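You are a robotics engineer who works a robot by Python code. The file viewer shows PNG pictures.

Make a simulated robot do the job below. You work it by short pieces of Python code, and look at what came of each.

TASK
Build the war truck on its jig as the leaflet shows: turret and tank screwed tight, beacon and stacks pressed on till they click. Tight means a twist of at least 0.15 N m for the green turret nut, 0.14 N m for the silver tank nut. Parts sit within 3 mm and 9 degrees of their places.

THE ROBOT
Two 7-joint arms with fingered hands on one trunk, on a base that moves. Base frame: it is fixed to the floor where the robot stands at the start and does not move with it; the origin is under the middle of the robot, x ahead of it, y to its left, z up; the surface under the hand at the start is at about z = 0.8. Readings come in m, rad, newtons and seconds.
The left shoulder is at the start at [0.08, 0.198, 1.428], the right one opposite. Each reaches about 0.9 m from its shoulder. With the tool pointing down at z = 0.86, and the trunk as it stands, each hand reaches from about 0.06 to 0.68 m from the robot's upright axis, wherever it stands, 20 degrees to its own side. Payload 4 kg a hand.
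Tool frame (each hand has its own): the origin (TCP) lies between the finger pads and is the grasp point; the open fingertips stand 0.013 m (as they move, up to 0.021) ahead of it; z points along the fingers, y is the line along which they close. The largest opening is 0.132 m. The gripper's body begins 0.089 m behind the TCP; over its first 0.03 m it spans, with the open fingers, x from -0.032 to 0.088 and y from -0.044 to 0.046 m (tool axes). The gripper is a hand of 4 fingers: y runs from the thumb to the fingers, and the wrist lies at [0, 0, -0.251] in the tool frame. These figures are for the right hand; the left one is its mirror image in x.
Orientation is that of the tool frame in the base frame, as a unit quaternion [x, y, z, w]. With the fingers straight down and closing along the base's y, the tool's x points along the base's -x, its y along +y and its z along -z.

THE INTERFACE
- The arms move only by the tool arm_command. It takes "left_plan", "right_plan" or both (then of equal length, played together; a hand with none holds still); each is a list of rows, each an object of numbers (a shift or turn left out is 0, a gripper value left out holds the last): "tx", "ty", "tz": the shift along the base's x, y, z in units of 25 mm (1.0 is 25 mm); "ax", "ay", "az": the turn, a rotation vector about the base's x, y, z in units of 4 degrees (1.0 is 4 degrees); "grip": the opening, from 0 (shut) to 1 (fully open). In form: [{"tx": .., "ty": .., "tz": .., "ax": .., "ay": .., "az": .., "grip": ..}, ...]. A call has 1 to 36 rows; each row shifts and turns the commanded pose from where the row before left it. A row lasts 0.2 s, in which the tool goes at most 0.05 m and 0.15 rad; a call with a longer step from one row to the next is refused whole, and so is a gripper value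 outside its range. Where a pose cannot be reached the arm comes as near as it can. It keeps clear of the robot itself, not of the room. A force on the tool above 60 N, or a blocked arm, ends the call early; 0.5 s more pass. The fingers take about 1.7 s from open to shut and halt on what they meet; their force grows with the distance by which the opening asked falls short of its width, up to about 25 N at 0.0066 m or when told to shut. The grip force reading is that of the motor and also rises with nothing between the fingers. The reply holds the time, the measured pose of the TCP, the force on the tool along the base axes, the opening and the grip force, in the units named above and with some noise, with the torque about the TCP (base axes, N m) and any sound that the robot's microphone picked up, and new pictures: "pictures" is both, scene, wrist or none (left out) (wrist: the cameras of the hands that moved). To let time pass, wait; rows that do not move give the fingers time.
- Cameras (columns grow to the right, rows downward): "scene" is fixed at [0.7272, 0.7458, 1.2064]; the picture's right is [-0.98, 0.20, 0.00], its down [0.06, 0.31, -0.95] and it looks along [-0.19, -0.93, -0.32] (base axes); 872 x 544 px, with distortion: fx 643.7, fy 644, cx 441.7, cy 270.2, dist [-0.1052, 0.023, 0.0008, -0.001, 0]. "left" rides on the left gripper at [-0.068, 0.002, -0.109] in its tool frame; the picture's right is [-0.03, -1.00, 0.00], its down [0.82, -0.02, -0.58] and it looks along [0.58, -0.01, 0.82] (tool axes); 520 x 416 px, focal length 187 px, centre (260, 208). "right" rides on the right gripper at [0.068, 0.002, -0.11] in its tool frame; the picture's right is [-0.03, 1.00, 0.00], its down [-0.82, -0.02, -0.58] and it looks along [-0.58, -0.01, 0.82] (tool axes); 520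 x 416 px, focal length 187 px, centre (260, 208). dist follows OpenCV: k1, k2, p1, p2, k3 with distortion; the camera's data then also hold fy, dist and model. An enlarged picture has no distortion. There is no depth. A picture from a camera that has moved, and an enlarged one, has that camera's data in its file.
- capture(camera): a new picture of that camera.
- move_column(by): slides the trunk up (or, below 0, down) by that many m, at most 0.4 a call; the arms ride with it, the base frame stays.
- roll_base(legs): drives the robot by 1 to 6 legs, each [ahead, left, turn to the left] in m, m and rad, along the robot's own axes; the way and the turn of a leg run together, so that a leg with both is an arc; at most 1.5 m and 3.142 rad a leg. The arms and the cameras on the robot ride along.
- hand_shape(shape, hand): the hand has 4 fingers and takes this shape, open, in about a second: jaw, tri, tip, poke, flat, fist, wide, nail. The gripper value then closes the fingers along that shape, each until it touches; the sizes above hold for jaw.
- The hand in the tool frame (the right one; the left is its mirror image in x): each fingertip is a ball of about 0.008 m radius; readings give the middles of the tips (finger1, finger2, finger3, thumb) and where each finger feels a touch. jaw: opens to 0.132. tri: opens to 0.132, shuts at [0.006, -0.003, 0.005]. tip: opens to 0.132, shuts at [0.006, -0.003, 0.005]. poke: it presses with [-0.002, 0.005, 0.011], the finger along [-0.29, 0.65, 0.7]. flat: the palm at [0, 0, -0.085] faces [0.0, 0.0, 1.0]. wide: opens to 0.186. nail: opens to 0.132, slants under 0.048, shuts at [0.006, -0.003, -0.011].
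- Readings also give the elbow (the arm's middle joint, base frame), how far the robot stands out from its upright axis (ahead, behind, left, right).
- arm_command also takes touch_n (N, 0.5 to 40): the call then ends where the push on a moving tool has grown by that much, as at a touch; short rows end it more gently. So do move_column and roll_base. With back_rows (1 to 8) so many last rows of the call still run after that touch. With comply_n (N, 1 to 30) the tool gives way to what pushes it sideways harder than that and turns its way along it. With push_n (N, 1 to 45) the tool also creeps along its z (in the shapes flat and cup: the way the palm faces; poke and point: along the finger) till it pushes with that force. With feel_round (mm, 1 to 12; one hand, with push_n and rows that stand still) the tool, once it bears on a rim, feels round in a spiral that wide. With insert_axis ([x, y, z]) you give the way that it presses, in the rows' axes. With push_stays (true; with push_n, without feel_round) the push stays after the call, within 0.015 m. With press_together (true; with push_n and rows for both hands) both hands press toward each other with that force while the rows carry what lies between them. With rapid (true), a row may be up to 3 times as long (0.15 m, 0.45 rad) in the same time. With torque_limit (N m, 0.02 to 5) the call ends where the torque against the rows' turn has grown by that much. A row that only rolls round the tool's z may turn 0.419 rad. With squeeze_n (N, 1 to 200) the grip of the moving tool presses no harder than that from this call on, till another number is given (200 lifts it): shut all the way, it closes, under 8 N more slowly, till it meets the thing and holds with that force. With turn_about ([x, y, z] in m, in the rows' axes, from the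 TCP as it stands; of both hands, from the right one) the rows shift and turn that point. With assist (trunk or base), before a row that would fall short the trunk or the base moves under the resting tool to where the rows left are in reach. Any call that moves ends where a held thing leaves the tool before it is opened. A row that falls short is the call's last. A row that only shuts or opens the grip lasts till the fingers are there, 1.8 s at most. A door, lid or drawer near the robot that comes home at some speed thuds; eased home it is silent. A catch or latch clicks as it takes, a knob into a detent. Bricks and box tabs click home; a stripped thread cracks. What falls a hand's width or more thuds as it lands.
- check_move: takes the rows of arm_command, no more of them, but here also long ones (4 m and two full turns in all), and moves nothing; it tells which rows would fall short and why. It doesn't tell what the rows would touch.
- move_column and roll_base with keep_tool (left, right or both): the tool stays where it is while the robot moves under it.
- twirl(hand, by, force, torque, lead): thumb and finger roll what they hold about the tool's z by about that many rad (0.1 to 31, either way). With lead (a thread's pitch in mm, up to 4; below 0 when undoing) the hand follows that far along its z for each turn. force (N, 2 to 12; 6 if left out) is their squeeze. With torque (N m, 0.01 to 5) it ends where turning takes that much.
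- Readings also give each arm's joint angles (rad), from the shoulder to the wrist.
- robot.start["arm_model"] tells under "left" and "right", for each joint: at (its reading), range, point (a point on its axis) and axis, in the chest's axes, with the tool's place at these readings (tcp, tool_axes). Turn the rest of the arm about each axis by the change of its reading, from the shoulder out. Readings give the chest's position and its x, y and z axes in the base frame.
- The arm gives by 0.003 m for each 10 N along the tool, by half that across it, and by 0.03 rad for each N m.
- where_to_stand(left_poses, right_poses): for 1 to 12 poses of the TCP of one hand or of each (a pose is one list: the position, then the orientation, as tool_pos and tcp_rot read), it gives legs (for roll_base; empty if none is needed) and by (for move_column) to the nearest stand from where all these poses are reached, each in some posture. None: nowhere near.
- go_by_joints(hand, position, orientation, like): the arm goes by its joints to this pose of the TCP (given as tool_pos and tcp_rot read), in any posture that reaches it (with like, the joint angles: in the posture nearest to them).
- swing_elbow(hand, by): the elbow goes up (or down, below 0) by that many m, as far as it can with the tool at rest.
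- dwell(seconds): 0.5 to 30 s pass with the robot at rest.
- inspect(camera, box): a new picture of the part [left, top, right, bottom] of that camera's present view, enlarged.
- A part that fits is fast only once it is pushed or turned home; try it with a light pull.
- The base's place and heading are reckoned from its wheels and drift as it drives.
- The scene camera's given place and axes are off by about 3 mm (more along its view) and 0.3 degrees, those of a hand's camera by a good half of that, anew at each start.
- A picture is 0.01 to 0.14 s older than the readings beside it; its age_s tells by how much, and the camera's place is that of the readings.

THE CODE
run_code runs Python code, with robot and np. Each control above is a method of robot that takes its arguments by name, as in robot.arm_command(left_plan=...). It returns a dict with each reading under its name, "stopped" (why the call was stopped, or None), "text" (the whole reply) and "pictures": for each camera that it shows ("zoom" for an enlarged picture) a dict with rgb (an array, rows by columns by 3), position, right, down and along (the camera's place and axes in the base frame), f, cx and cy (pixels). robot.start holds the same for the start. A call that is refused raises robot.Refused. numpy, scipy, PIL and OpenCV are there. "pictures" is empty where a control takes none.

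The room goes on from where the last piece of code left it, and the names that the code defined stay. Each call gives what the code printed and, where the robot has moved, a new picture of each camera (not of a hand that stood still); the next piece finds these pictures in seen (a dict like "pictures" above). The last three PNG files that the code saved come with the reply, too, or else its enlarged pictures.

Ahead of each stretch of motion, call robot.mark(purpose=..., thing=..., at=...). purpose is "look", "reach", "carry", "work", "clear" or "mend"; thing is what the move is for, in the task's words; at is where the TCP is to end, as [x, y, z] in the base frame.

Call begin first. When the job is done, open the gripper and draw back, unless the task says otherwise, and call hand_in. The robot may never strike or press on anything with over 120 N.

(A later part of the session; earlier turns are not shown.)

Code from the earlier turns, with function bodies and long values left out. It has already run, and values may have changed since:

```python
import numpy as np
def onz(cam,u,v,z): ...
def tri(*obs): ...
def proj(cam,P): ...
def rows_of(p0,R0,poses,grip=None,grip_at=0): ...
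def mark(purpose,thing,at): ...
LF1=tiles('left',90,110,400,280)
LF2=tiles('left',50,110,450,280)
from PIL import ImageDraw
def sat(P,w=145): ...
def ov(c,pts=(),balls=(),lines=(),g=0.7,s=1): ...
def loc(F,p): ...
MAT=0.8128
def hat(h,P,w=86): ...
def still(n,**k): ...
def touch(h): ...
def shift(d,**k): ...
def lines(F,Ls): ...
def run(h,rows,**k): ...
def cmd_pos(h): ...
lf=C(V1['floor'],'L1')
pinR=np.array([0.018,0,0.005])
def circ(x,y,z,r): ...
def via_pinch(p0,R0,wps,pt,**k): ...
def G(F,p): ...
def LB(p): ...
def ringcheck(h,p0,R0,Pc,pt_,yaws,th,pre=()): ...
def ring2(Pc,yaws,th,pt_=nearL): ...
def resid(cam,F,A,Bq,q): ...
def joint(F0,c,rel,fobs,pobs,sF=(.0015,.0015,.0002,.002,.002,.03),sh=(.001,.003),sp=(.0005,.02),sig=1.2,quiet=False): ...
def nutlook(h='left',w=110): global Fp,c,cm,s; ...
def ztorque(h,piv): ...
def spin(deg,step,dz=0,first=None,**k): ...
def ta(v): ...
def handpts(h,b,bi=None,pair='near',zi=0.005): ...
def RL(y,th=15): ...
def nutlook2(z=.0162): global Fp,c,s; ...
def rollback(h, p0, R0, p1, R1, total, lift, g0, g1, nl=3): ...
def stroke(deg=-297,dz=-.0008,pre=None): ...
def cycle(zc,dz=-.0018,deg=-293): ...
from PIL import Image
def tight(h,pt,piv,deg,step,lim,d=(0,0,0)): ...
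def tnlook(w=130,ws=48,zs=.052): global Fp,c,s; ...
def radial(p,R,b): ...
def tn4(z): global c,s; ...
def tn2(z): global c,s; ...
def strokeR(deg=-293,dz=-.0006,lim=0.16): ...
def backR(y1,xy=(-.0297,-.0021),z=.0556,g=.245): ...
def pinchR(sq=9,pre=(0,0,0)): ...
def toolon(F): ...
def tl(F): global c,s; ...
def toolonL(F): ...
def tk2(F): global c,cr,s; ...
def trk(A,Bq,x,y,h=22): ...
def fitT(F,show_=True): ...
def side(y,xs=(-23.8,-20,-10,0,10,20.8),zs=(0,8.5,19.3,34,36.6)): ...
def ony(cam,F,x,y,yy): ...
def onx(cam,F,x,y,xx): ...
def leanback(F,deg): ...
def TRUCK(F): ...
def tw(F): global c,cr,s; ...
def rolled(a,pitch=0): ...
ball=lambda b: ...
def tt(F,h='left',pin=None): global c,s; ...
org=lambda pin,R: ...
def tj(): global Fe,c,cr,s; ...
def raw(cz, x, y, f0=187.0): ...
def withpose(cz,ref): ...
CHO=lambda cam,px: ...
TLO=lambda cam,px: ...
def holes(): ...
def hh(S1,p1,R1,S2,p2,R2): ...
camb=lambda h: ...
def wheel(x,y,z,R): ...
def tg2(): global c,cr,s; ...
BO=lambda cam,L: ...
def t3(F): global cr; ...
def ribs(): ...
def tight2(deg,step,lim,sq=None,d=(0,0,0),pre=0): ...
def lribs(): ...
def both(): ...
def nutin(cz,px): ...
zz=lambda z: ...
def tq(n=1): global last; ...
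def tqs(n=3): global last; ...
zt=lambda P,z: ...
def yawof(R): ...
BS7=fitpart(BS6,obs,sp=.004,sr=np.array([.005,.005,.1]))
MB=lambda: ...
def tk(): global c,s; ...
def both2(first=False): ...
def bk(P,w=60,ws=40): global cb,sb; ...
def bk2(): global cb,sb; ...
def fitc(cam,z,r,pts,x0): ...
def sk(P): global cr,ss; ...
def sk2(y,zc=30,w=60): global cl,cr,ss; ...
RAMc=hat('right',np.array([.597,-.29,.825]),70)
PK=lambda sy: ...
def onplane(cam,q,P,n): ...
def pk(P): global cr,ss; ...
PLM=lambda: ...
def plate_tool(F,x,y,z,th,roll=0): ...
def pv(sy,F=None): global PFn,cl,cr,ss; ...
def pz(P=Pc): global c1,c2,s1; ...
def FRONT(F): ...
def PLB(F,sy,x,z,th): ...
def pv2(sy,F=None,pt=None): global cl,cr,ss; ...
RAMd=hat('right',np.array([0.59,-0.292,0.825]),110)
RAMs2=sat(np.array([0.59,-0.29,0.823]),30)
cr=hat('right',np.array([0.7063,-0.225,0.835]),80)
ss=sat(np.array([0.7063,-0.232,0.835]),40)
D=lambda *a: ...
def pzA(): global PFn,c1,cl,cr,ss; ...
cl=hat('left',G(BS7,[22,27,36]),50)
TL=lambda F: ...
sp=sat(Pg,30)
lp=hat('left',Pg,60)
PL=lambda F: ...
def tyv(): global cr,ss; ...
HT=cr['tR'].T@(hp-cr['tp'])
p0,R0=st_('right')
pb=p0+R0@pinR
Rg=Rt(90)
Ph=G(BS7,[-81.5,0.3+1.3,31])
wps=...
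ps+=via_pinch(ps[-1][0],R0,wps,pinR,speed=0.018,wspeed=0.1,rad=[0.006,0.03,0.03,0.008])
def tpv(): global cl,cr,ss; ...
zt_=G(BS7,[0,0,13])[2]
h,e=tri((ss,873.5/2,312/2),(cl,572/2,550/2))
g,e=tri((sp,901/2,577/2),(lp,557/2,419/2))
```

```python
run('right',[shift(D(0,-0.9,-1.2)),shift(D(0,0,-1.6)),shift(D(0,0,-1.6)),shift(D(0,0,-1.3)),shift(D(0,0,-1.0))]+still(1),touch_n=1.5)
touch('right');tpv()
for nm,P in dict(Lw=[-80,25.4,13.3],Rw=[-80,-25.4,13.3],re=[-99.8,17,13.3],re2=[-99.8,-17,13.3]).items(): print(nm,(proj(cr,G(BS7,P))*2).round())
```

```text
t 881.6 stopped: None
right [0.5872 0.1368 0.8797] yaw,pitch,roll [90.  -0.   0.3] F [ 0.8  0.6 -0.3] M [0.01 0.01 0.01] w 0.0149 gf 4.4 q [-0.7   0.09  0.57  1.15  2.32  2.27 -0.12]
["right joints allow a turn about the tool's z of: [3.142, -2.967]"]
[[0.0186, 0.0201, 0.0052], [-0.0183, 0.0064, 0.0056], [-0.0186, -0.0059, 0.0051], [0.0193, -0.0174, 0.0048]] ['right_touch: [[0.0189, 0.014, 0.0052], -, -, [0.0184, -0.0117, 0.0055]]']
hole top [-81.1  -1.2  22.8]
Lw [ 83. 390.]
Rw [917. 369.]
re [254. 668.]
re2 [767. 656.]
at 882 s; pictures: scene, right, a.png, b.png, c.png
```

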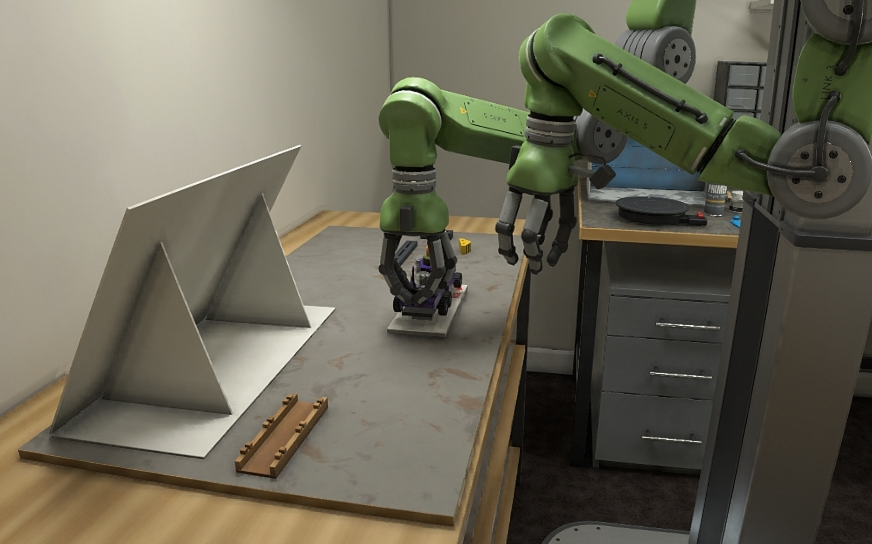

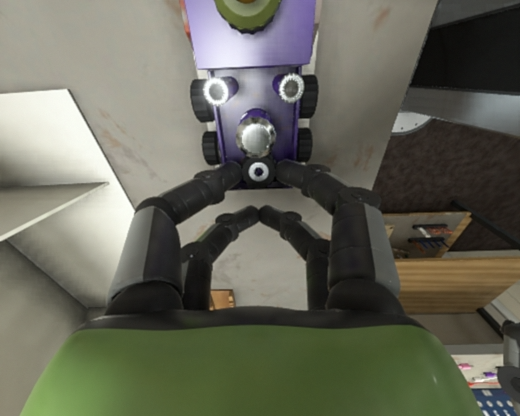

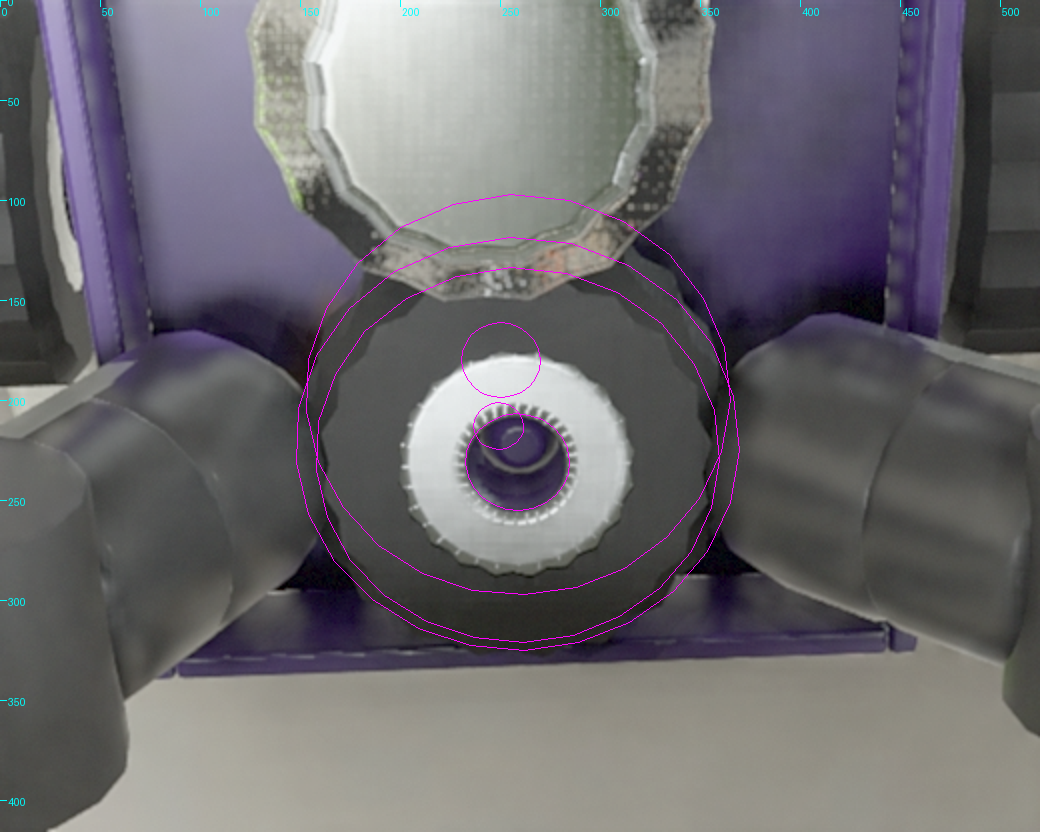

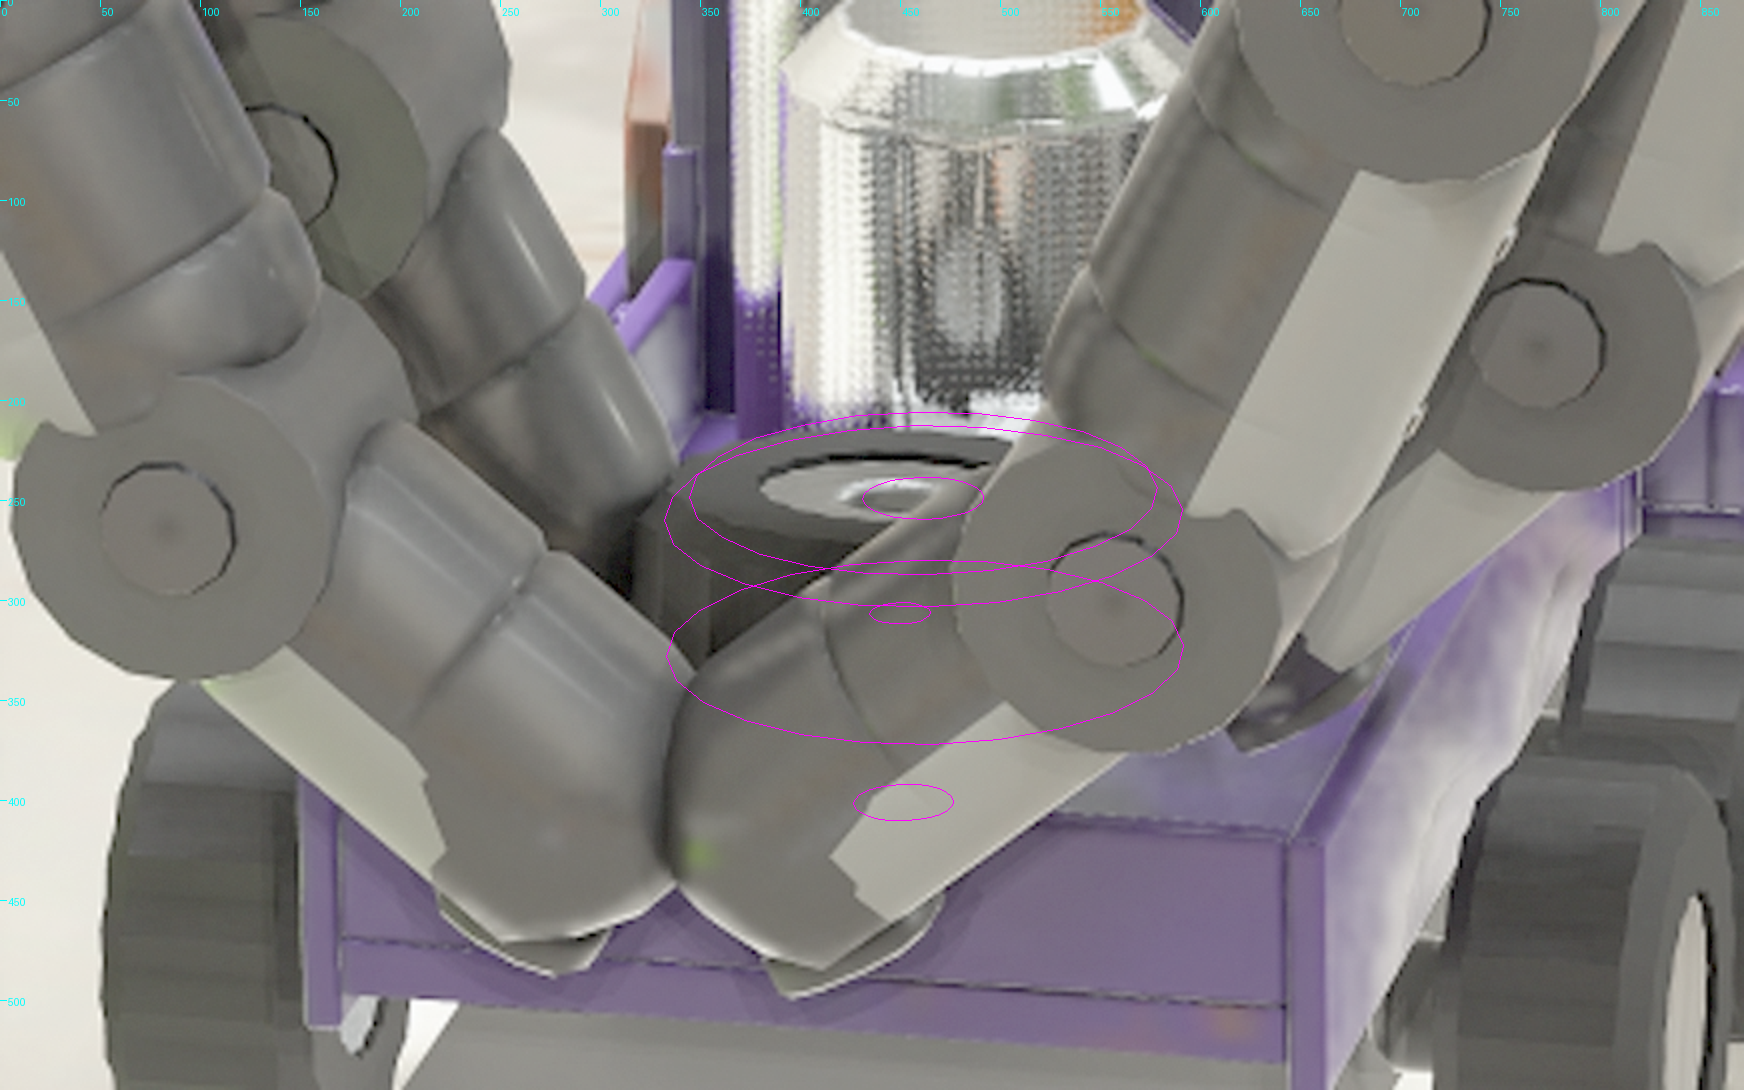

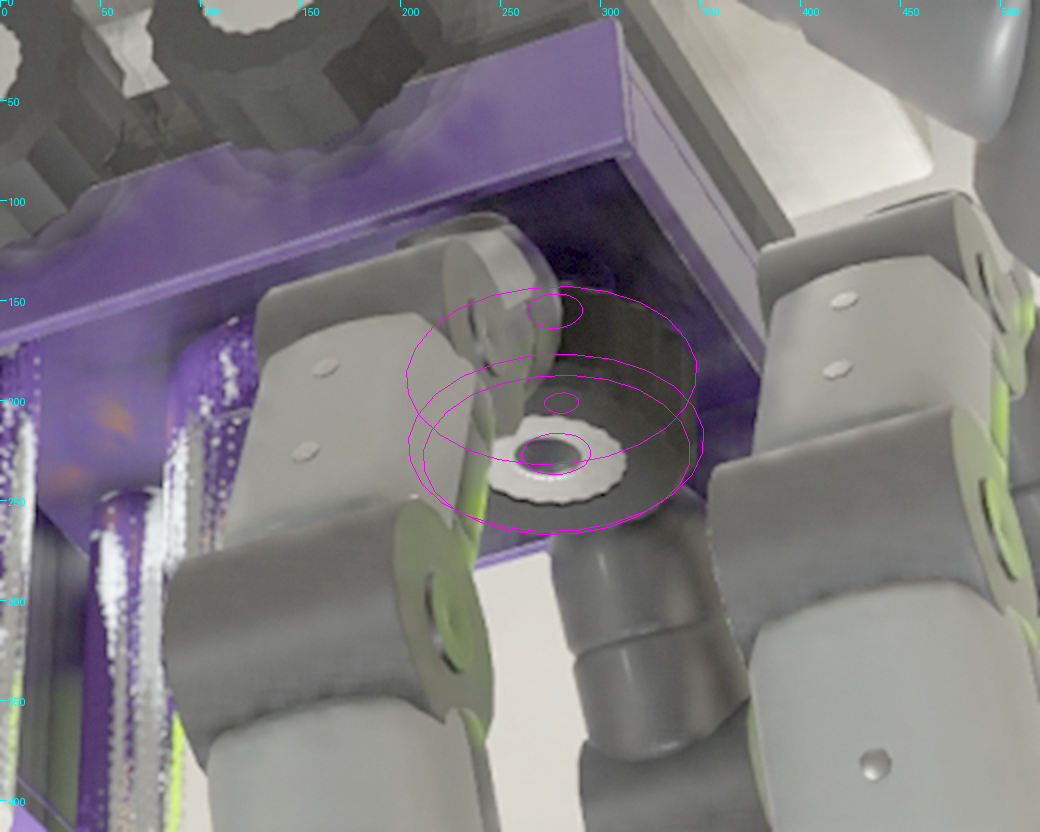

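```python
mark('clear','spare tyre',cmd_pos('right')+[0,0,0.05])
run('right',[shift(D(0,0,0.8)),shift(D(0,0,1.2),grip=0.029/0.132),shift(D(0,0,1.0))]+still(3))
touch('right');tpv()
L=lines(BS7,circ(-.081,0,.0163,.0116)+circ(-.081,0,.016,.003)+circ(-.081,0,.016,.0066))
ov(ss,s=2,g=.5,lines=L).save('b.png');ov(cl,s=2,g=.5,lines=L).save('c.png');ov(cr,s=2,g=.6,lines=L).save('a.png')
```

```text
t 883.1 stopped: None
right [0.5863 0.1371 0.8823] yaw,pitch,roll [90.  -0.   0.3] F [ 0.   0.7 -0.3] M [-0.02 -0.02 -0.01] w 0.0302 gf 0.0 q [-0.7   0.09  0.58  1.15  2.32  2.28 -0.12]
["right joints allow a turn about the tool's z of: [3.142, -2.967]"]
[[0.0179, 0.0235, 0.0046], [-0.018, 0.0217, 0.0051], [-0.0181, -0.0229, 0.005], [0.0189, -0.0222, 0.0044]] []
hole top [-81.1  -1.5  25.2]
at 883 s; pictures: scene, right, b.png, c.png, a.png
```

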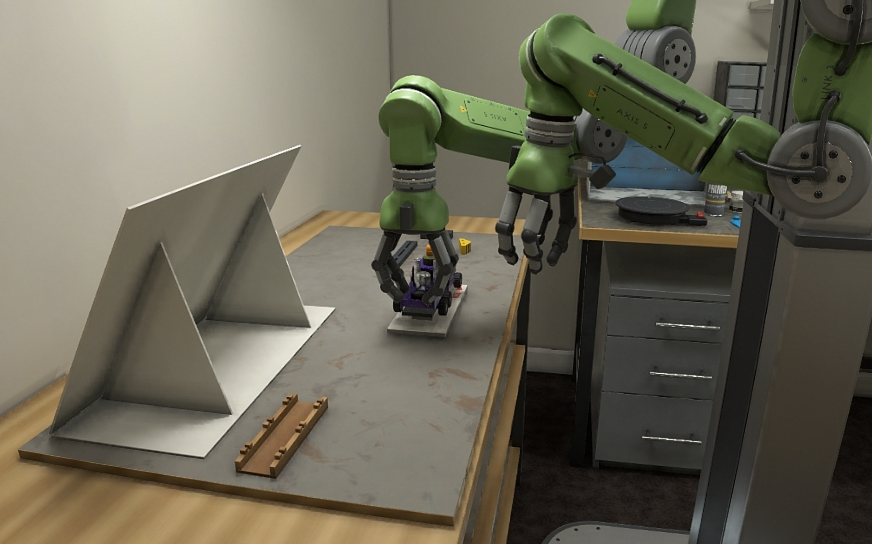

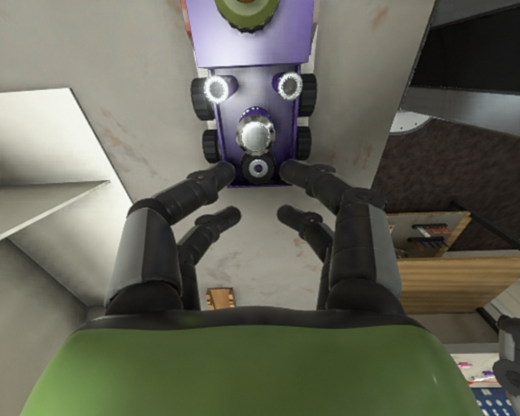

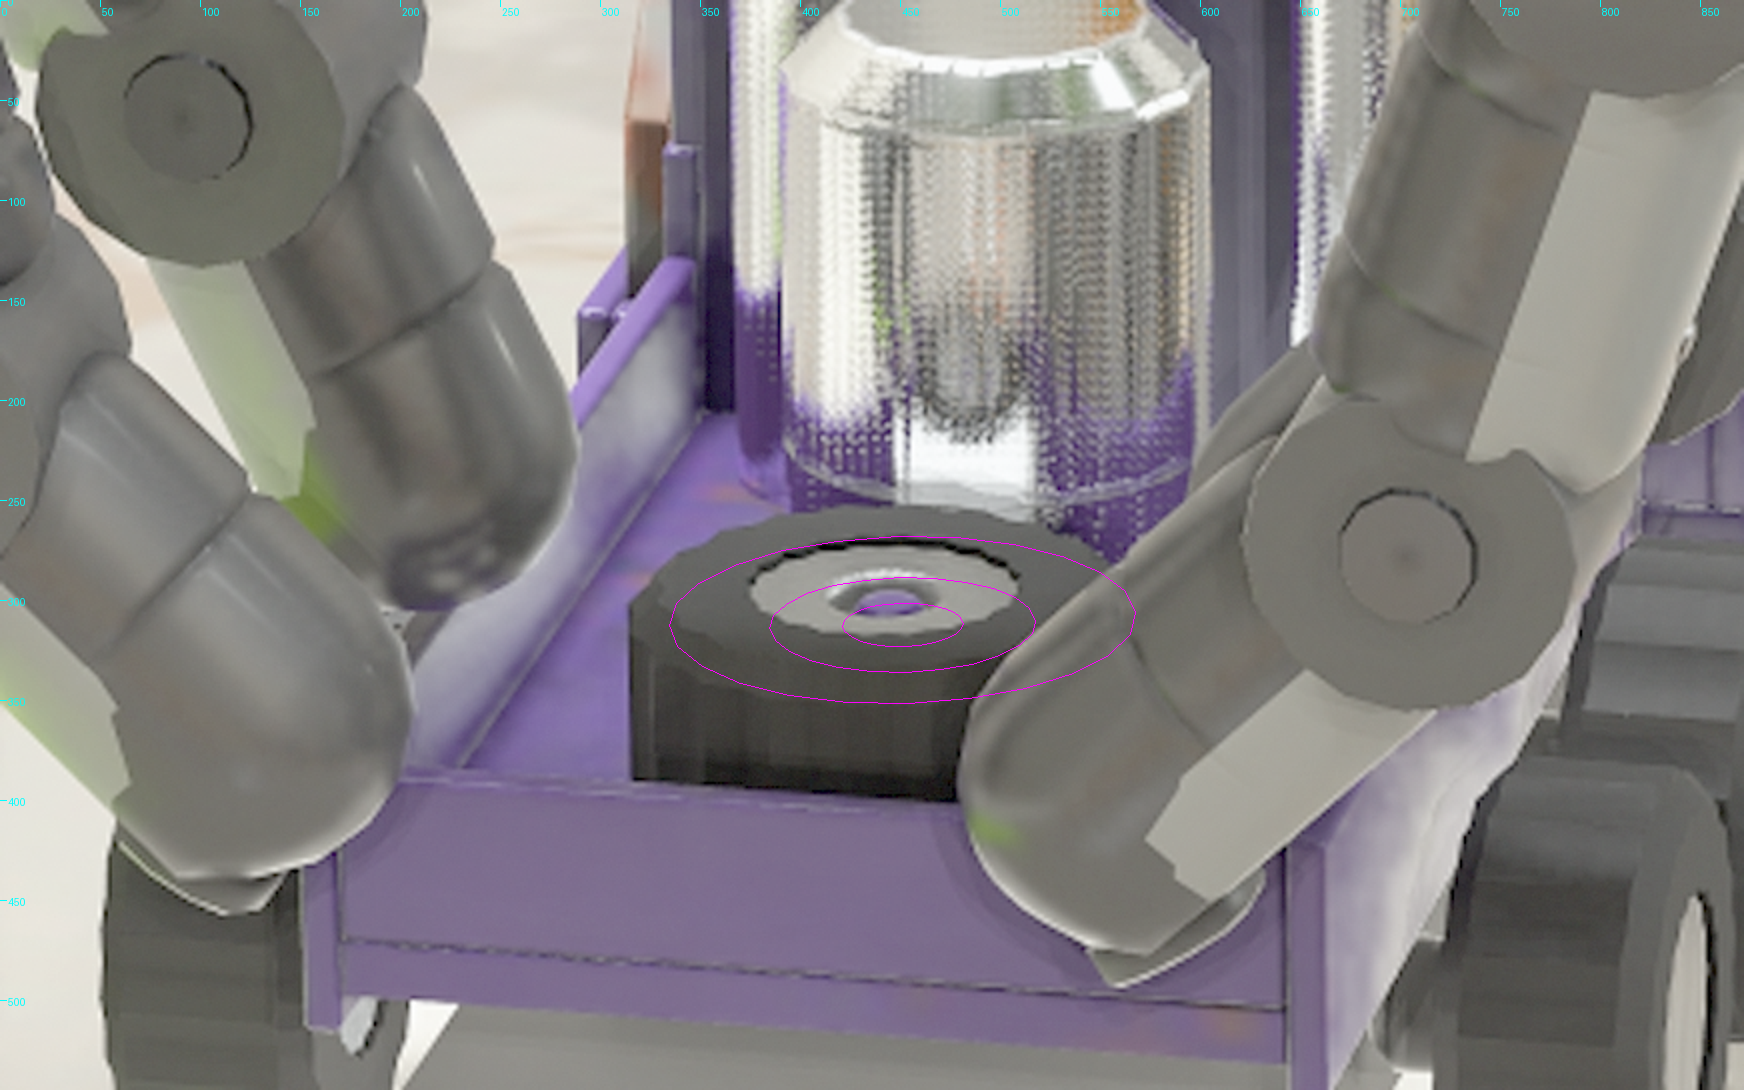

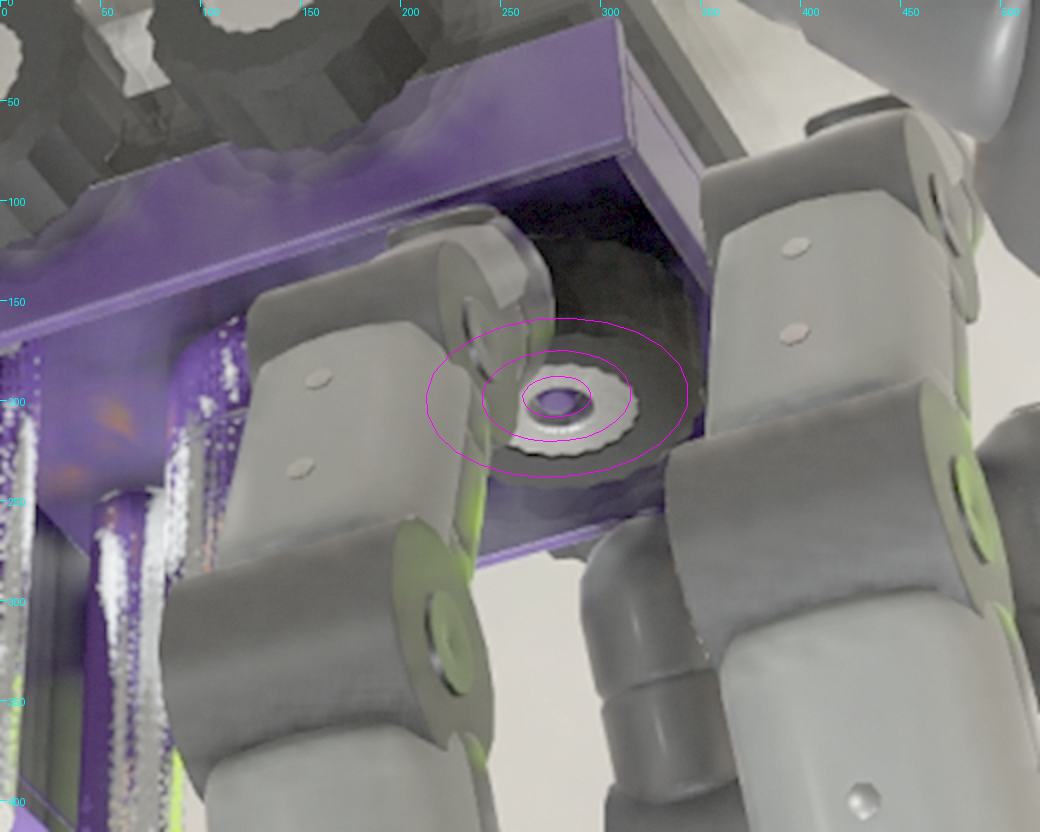

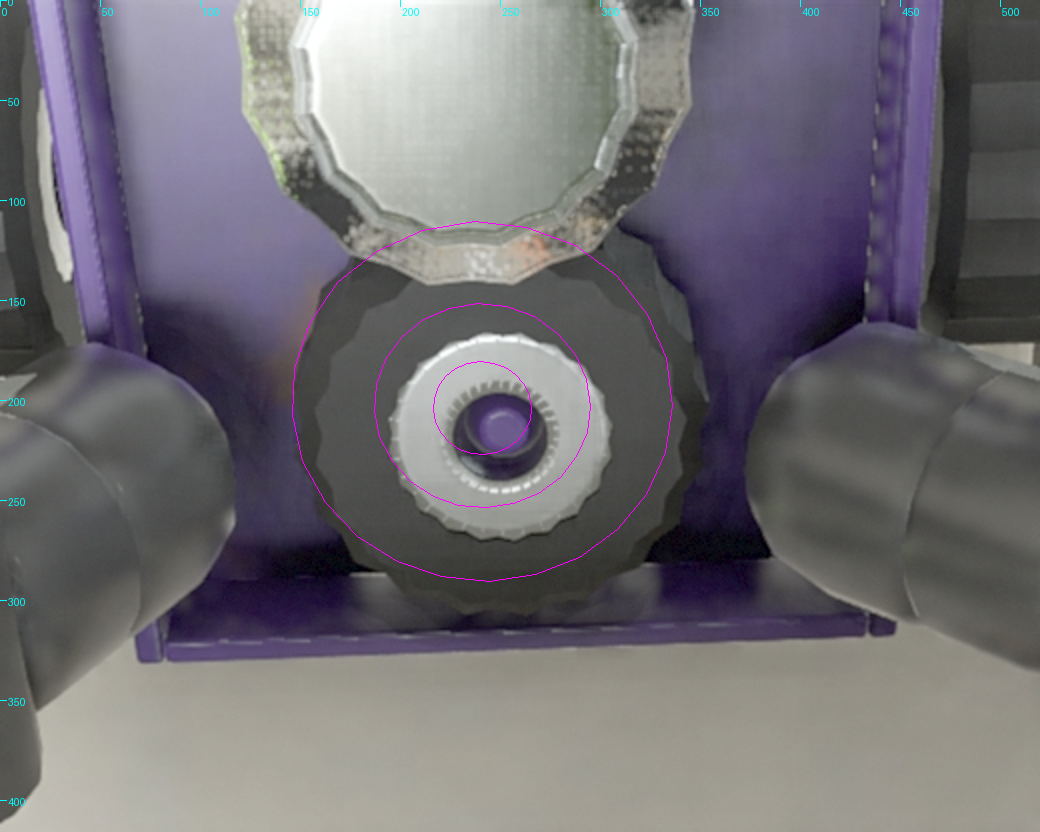

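```python
def vert(c,b,t):
    B0=onz(c,b[0]/2,b[1]/2,MAT);zs=np.linspace(MAT,MAT+.04,401);d=[np.linalg.norm(onz(c,t[0]/2,t[1]/2,z)[:2]-B0[:2]) for z in zs];i=np.argmin(d);return B0,zs[i]-MAT,d[i]
for b,t in(((294,115),(451,129)),((223,701),(347,774)),((398,83),(570,96))): print(vert(RAMd,b,t))
ov(RAMs2,s=2,g=.6).save('a.png')
ov(RAMc,s=2,g=.6).save('b.png')
for H in(0.0175,):
    for nm,(x,y) in dict(b1=(451,129),b2=(347,774),s1=(570,96),s2=(441,751),n1=(701,352),n2=(676,457),h1=(499,319),h2=(448,594)).items(): print(nm,onz(RAMd,x/2,y/2,MAT+H))
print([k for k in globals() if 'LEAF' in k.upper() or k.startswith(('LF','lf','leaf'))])
```

```text
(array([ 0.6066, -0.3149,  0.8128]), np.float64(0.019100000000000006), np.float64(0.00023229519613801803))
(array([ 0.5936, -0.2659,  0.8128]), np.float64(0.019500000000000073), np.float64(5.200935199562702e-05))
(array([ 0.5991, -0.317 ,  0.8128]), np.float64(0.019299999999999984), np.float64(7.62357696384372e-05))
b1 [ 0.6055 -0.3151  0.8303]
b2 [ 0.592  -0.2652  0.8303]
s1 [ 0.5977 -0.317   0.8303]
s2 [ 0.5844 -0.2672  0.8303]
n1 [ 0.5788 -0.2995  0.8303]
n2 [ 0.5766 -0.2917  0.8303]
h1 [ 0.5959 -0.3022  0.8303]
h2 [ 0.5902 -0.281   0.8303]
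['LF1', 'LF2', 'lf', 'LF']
at 883 s; pictures: a.png, b.png
```

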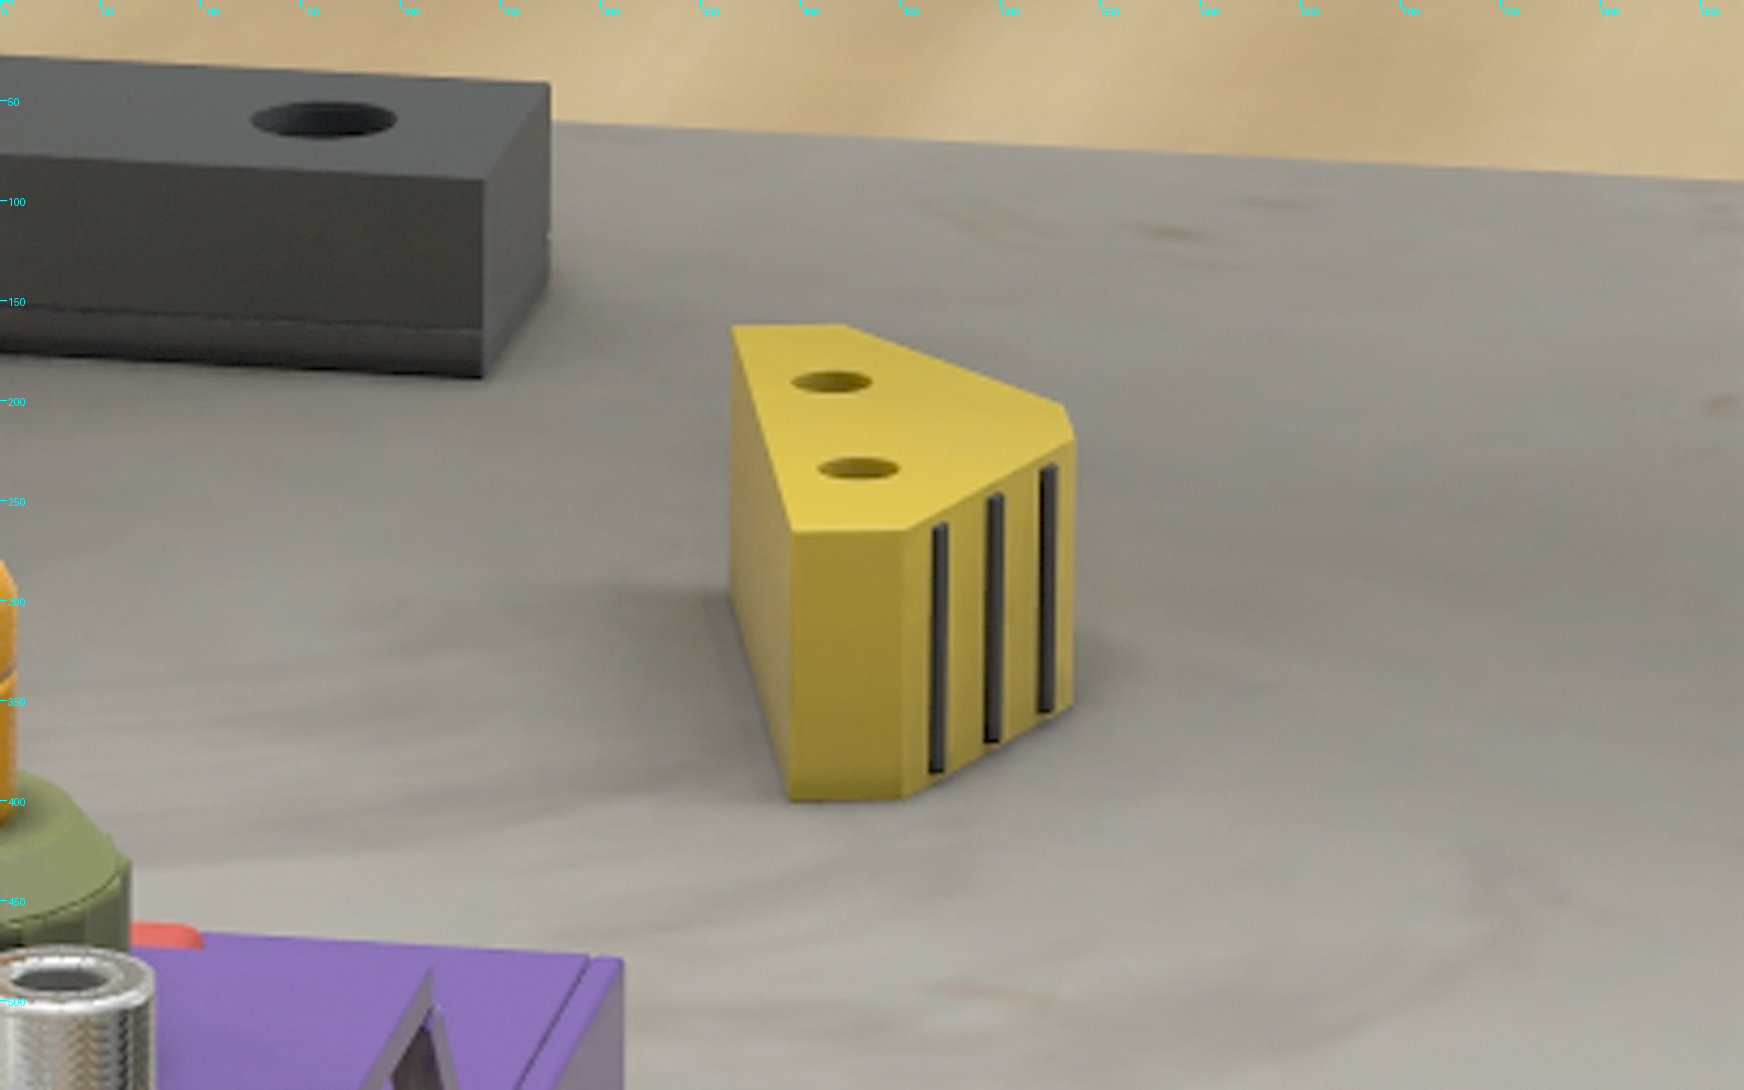

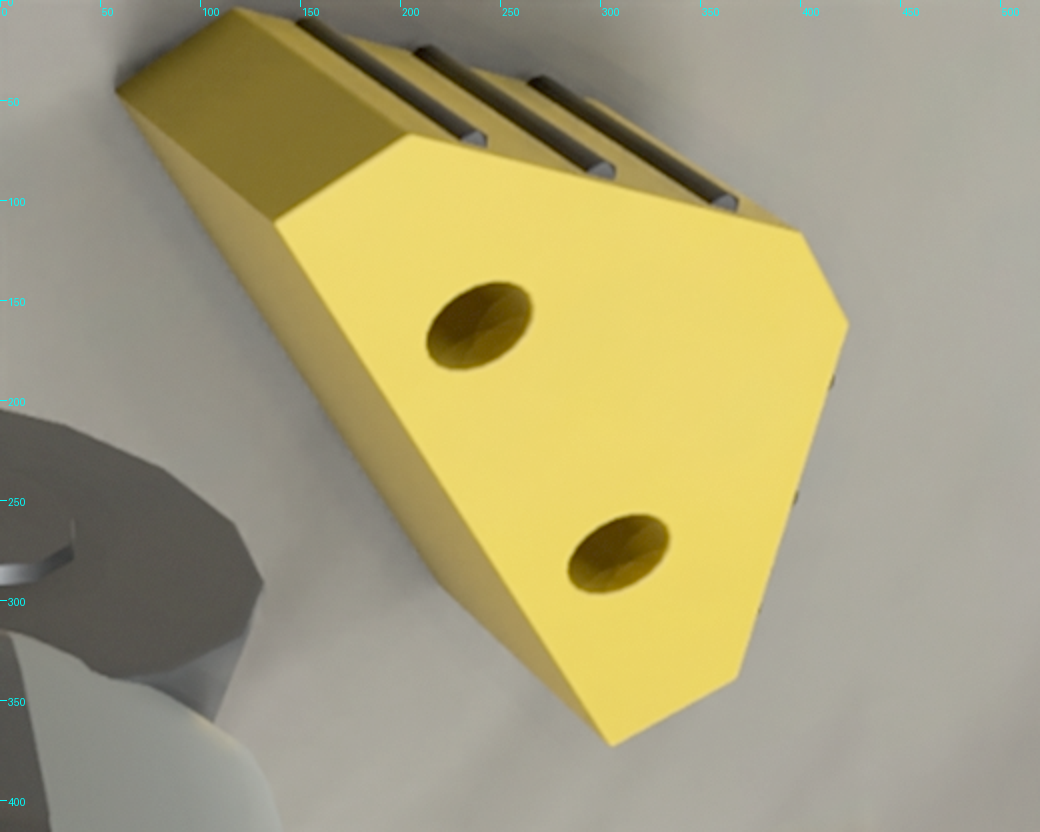

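```python
H=0.0193
V={nm:onz(RAMd,x/2,y/2,MAT+H) for nm,(x,y) in dict(b1=(451,129),b2=(347,774),s1=(570,96),s2=(441,751),n1=(701,352),n2=(676,457),h1=(499,319),h2=(448,594)).items()}
yv=V['b1']-V['b2'];yv/=np.linalg.norm(yv);xv=np.cross(yv,[0,0,1]);o=(V['h1']+V['h2'])/2;o[2]=MAT
FR=(o,np.array([xv,yv,[0,0,1]]).T);print(FR,np.degrees(np.arctan2(xv[1],xv[0]))%360)
for k,v in V.items(): print(k,(loc(FR,v)*1000).round(1))
print(tri((RAMd,499/2,319/2),(RAMs2,832/2,381/2)),tri((RAMd,448/2,594/2),(RAMs2,859/2,468/2)))
RP=[(-5.9,25.5),(2.1,25.5),(15.8,4),(15.8,-4),(2.1,-25.5),(-5.9,-25.5),(-5.9,25.5)]
RAMM=[[(x/1e3,y/1e3,z) for x,y in RP] for z in(0,H)]+circ(0,.0109,H,.003)+circ(0,-.0109,H,.003)
ov(RAMd,s=2,g=.7,lines=lines(FR,RAMM)).save('a.png');ov(RAMs2,s=1,g=.7,lines=lines(FR,RAMM)).save('b.png')
```

```text
(array([ 0.5944, -0.292 ,  0.8128]), array([[-0.965 ,  0.2622,  0.    ],
       [-0.2622, -0.965 ,  0.    ],
       [ 0.    ,  0.    ,  1.    ]])) 195.20136974322037
b1 [-5.8 25.6 19.3]
b2 [ -5.8 -25.5  19.3]
s1 [ 2.1 25.4 19.3]
s2 [  1.9 -25.6  19.3]
n1 [15.6  3.8 19.3]
n2 [15.7 -4.2 19.3]
h1 [ 0.  10.8 19.3]
h2 [ -0.  -10.8  19.3]
(array([ 0.5968, -0.3025,  0.8317]), [0.0001, 0.0001]) (array([ 0.5912, -0.2814,  0.8316]), [0.0001, 0.0001])
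at 883 s; pictures: a.png, b.png
```

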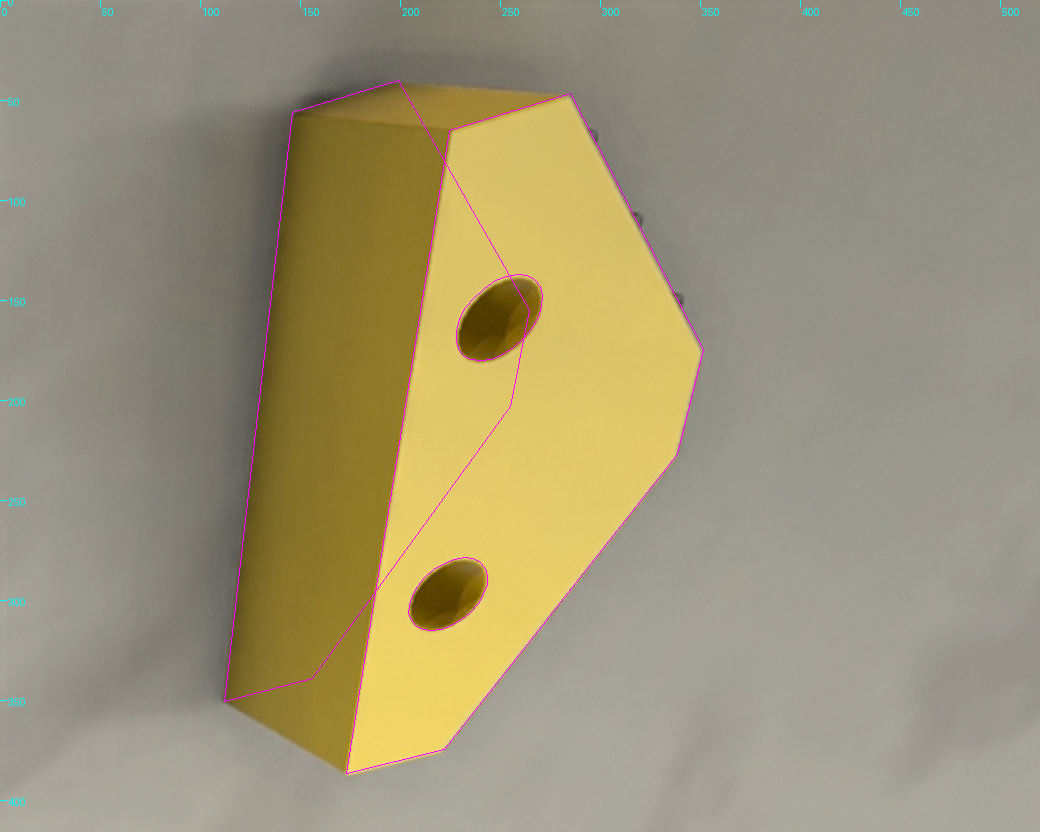

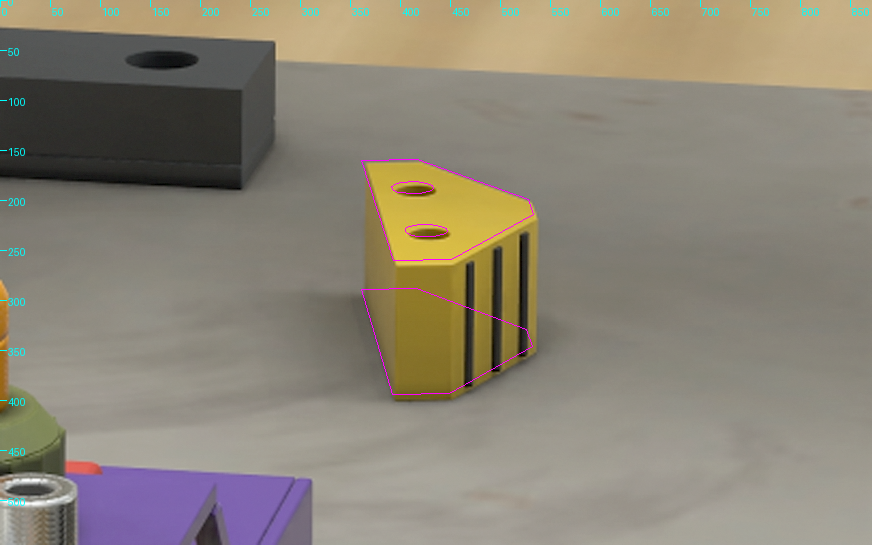

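```python
for k in('LF','LF1','LF2','lf'):
    v=globals()[k];print(k,type(v),(v['rgb'].shape if isinstance(v,dict) and 'rgb' in v else (v.keys() if isinstance(v,dict) else getattr(v,'shape',None))))
import glob as gl_,os
print([(f,os.path.getsize(f)) for f in gl_.glob('*.png')])
```

```text
LF <class 'function'> None
LF1 <class 'list'> None
LF2 <class 'list'> None
lf <class 'dict'> (416, 520, 3)
[('t.png', 69), ('a.png', 407628), ('c.png', 656558), ('s.png', 570354), ('d.png', 1418454), ('b.png', 468149)]
at 883 s; pictures: none, as the robot has not moved
```

```python
c=[k for k,v in globals().items() if isinstance(v,dict) and 'rgb' in v and 'along' in v]
print(len(c))
Bp=np.array([0.83,0.2,0.95]);cand=[]
for k in c:
    v=globals()[k]
    try:
        a=np.array(v['along']);d=Bp-np.array(v['position']);ang=np.degrees(np.arccos(a@d/np.linalg.norm(d)))
        if ang<35 and v['position'][0]<0.8: cand.append(k);print(k,v['rgb'].shape,np.round(v['position'],2),round(ang),round(v['f']))
    except Exception as e: pass
print([type(x) for x in LF1][:3],len(LF1),len(LF2))
Image.fromarray(lf['rgb']).save('a.png')
```

```text
101
S0 (544, 872, 3) [0.73 0.75 1.21] 21 644
zs (545, 872, 3) [0.73 0.75 1.21] 21 1016
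sl (545, 872, 3) [0.38 0.98 1.2 ] 18 3822
sf (545, 872, 3) [0.38 0.98 1.2 ] 18 3837
Sf (544, 872, 3) [0.38 0.97 1.2 ] 18 644
st (545, 872, 3) [0.38 0.98 1.2 ] 18 9497
Sfull (544, 872, 3) [0.38 0.98 1.2 ] 18 644
s1 (545, 872, 3) [0.38 0.98 1.2 ] 18 9497
s2 (545, 872, 3) [0.38 0.98 1.2 ] 18 9497
sj (545, 872, 3) [0.38 0.98 1.2 ] 18 4308
sb (545, 872, 3) [0.38 0.98 1.2 ] 18 9497
sd (545, 872, 3) [0.38 0.98 1.2 ] 18 5353
ss (545, 872, 3) [0.38 0.98 1.2 ] 18 9497
sn (545, 872, 3) [0.38 0.98 1.2 ] 18 5587
tn (545, 872, 3) [0.38 0.98 1.2 ] 18 9186
sA (545, 872, 3) [0.38 0.98 1.2 ] 18 9497
sB (545, 872, 3) [0.38 0.98 1.2 ] 18 9497
Sm (545, 872, 3) [0.38 0.98 1.2 ] 18 4145
sH (545, 872, 3) [0.38 0.98 1.2 ] 18 5089
sK (545, 872, 3) [0.38 0.98 1.2 ] 18 4663
Sm2 (545, 872, 3) [0.38 0.98 1.2 ] 18 4145
s0 (545, 872, 3) [0.38 0.98 1.2 ] 18 3994
sa (545, 872, 3) [0.38 0.98 1.2 ] 18 3994
sz_ (545, 872, 3) [0.38 0.98 1.2 ] 18 9332
sw (545, 872, 3) [0.38 0.98 1.2 ] 18 5097
RAMs (545, 872, 3) [0.38 0.98 1.2 ] 18 9497
PLs (545, 872, 3) [0.38 0.98 1.2 ] 18 9497
RAMs2 (545, 872, 3) [0.38 0.98 1.2 ] 18 9497
TYs (545, 872, 3) [0.38 0.98 1.2 ] 18 9497
sp (545, 872, 3) [0.38 0.98 1.2 ] 18 9497
[<class 'dict'>, <class 'dict'>, <class 'dict'>] 15 18
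at 883 s; pictures: a.png
```

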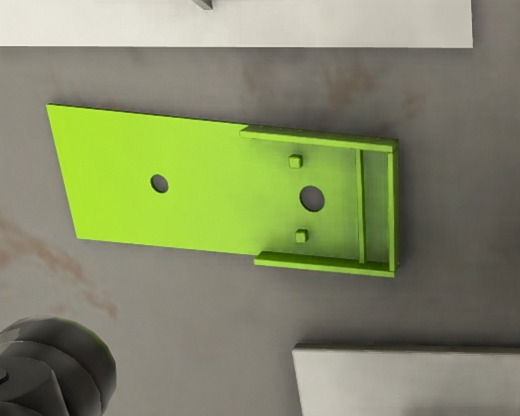

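```python
def sheet(L,n=5,w=340):
    h=int(w*.8);im=Image.new('RGB',(n*w,((len(L)+n-1)//n)*h))
    for i,c in enumerate(L):
        t=Image.fromarray(c['rgb']).resize((w,h));ImageDraw.Draw(t).text((3,3),str(i),fill=(255,0,0));im.paste(t,((i%n)*w,(i//n)*h))
    return im
sheet(LF1).save('a.png');sheet(LF2).save('b.png')
```

```text
at 883 s; pictures: a.png, b.png
```

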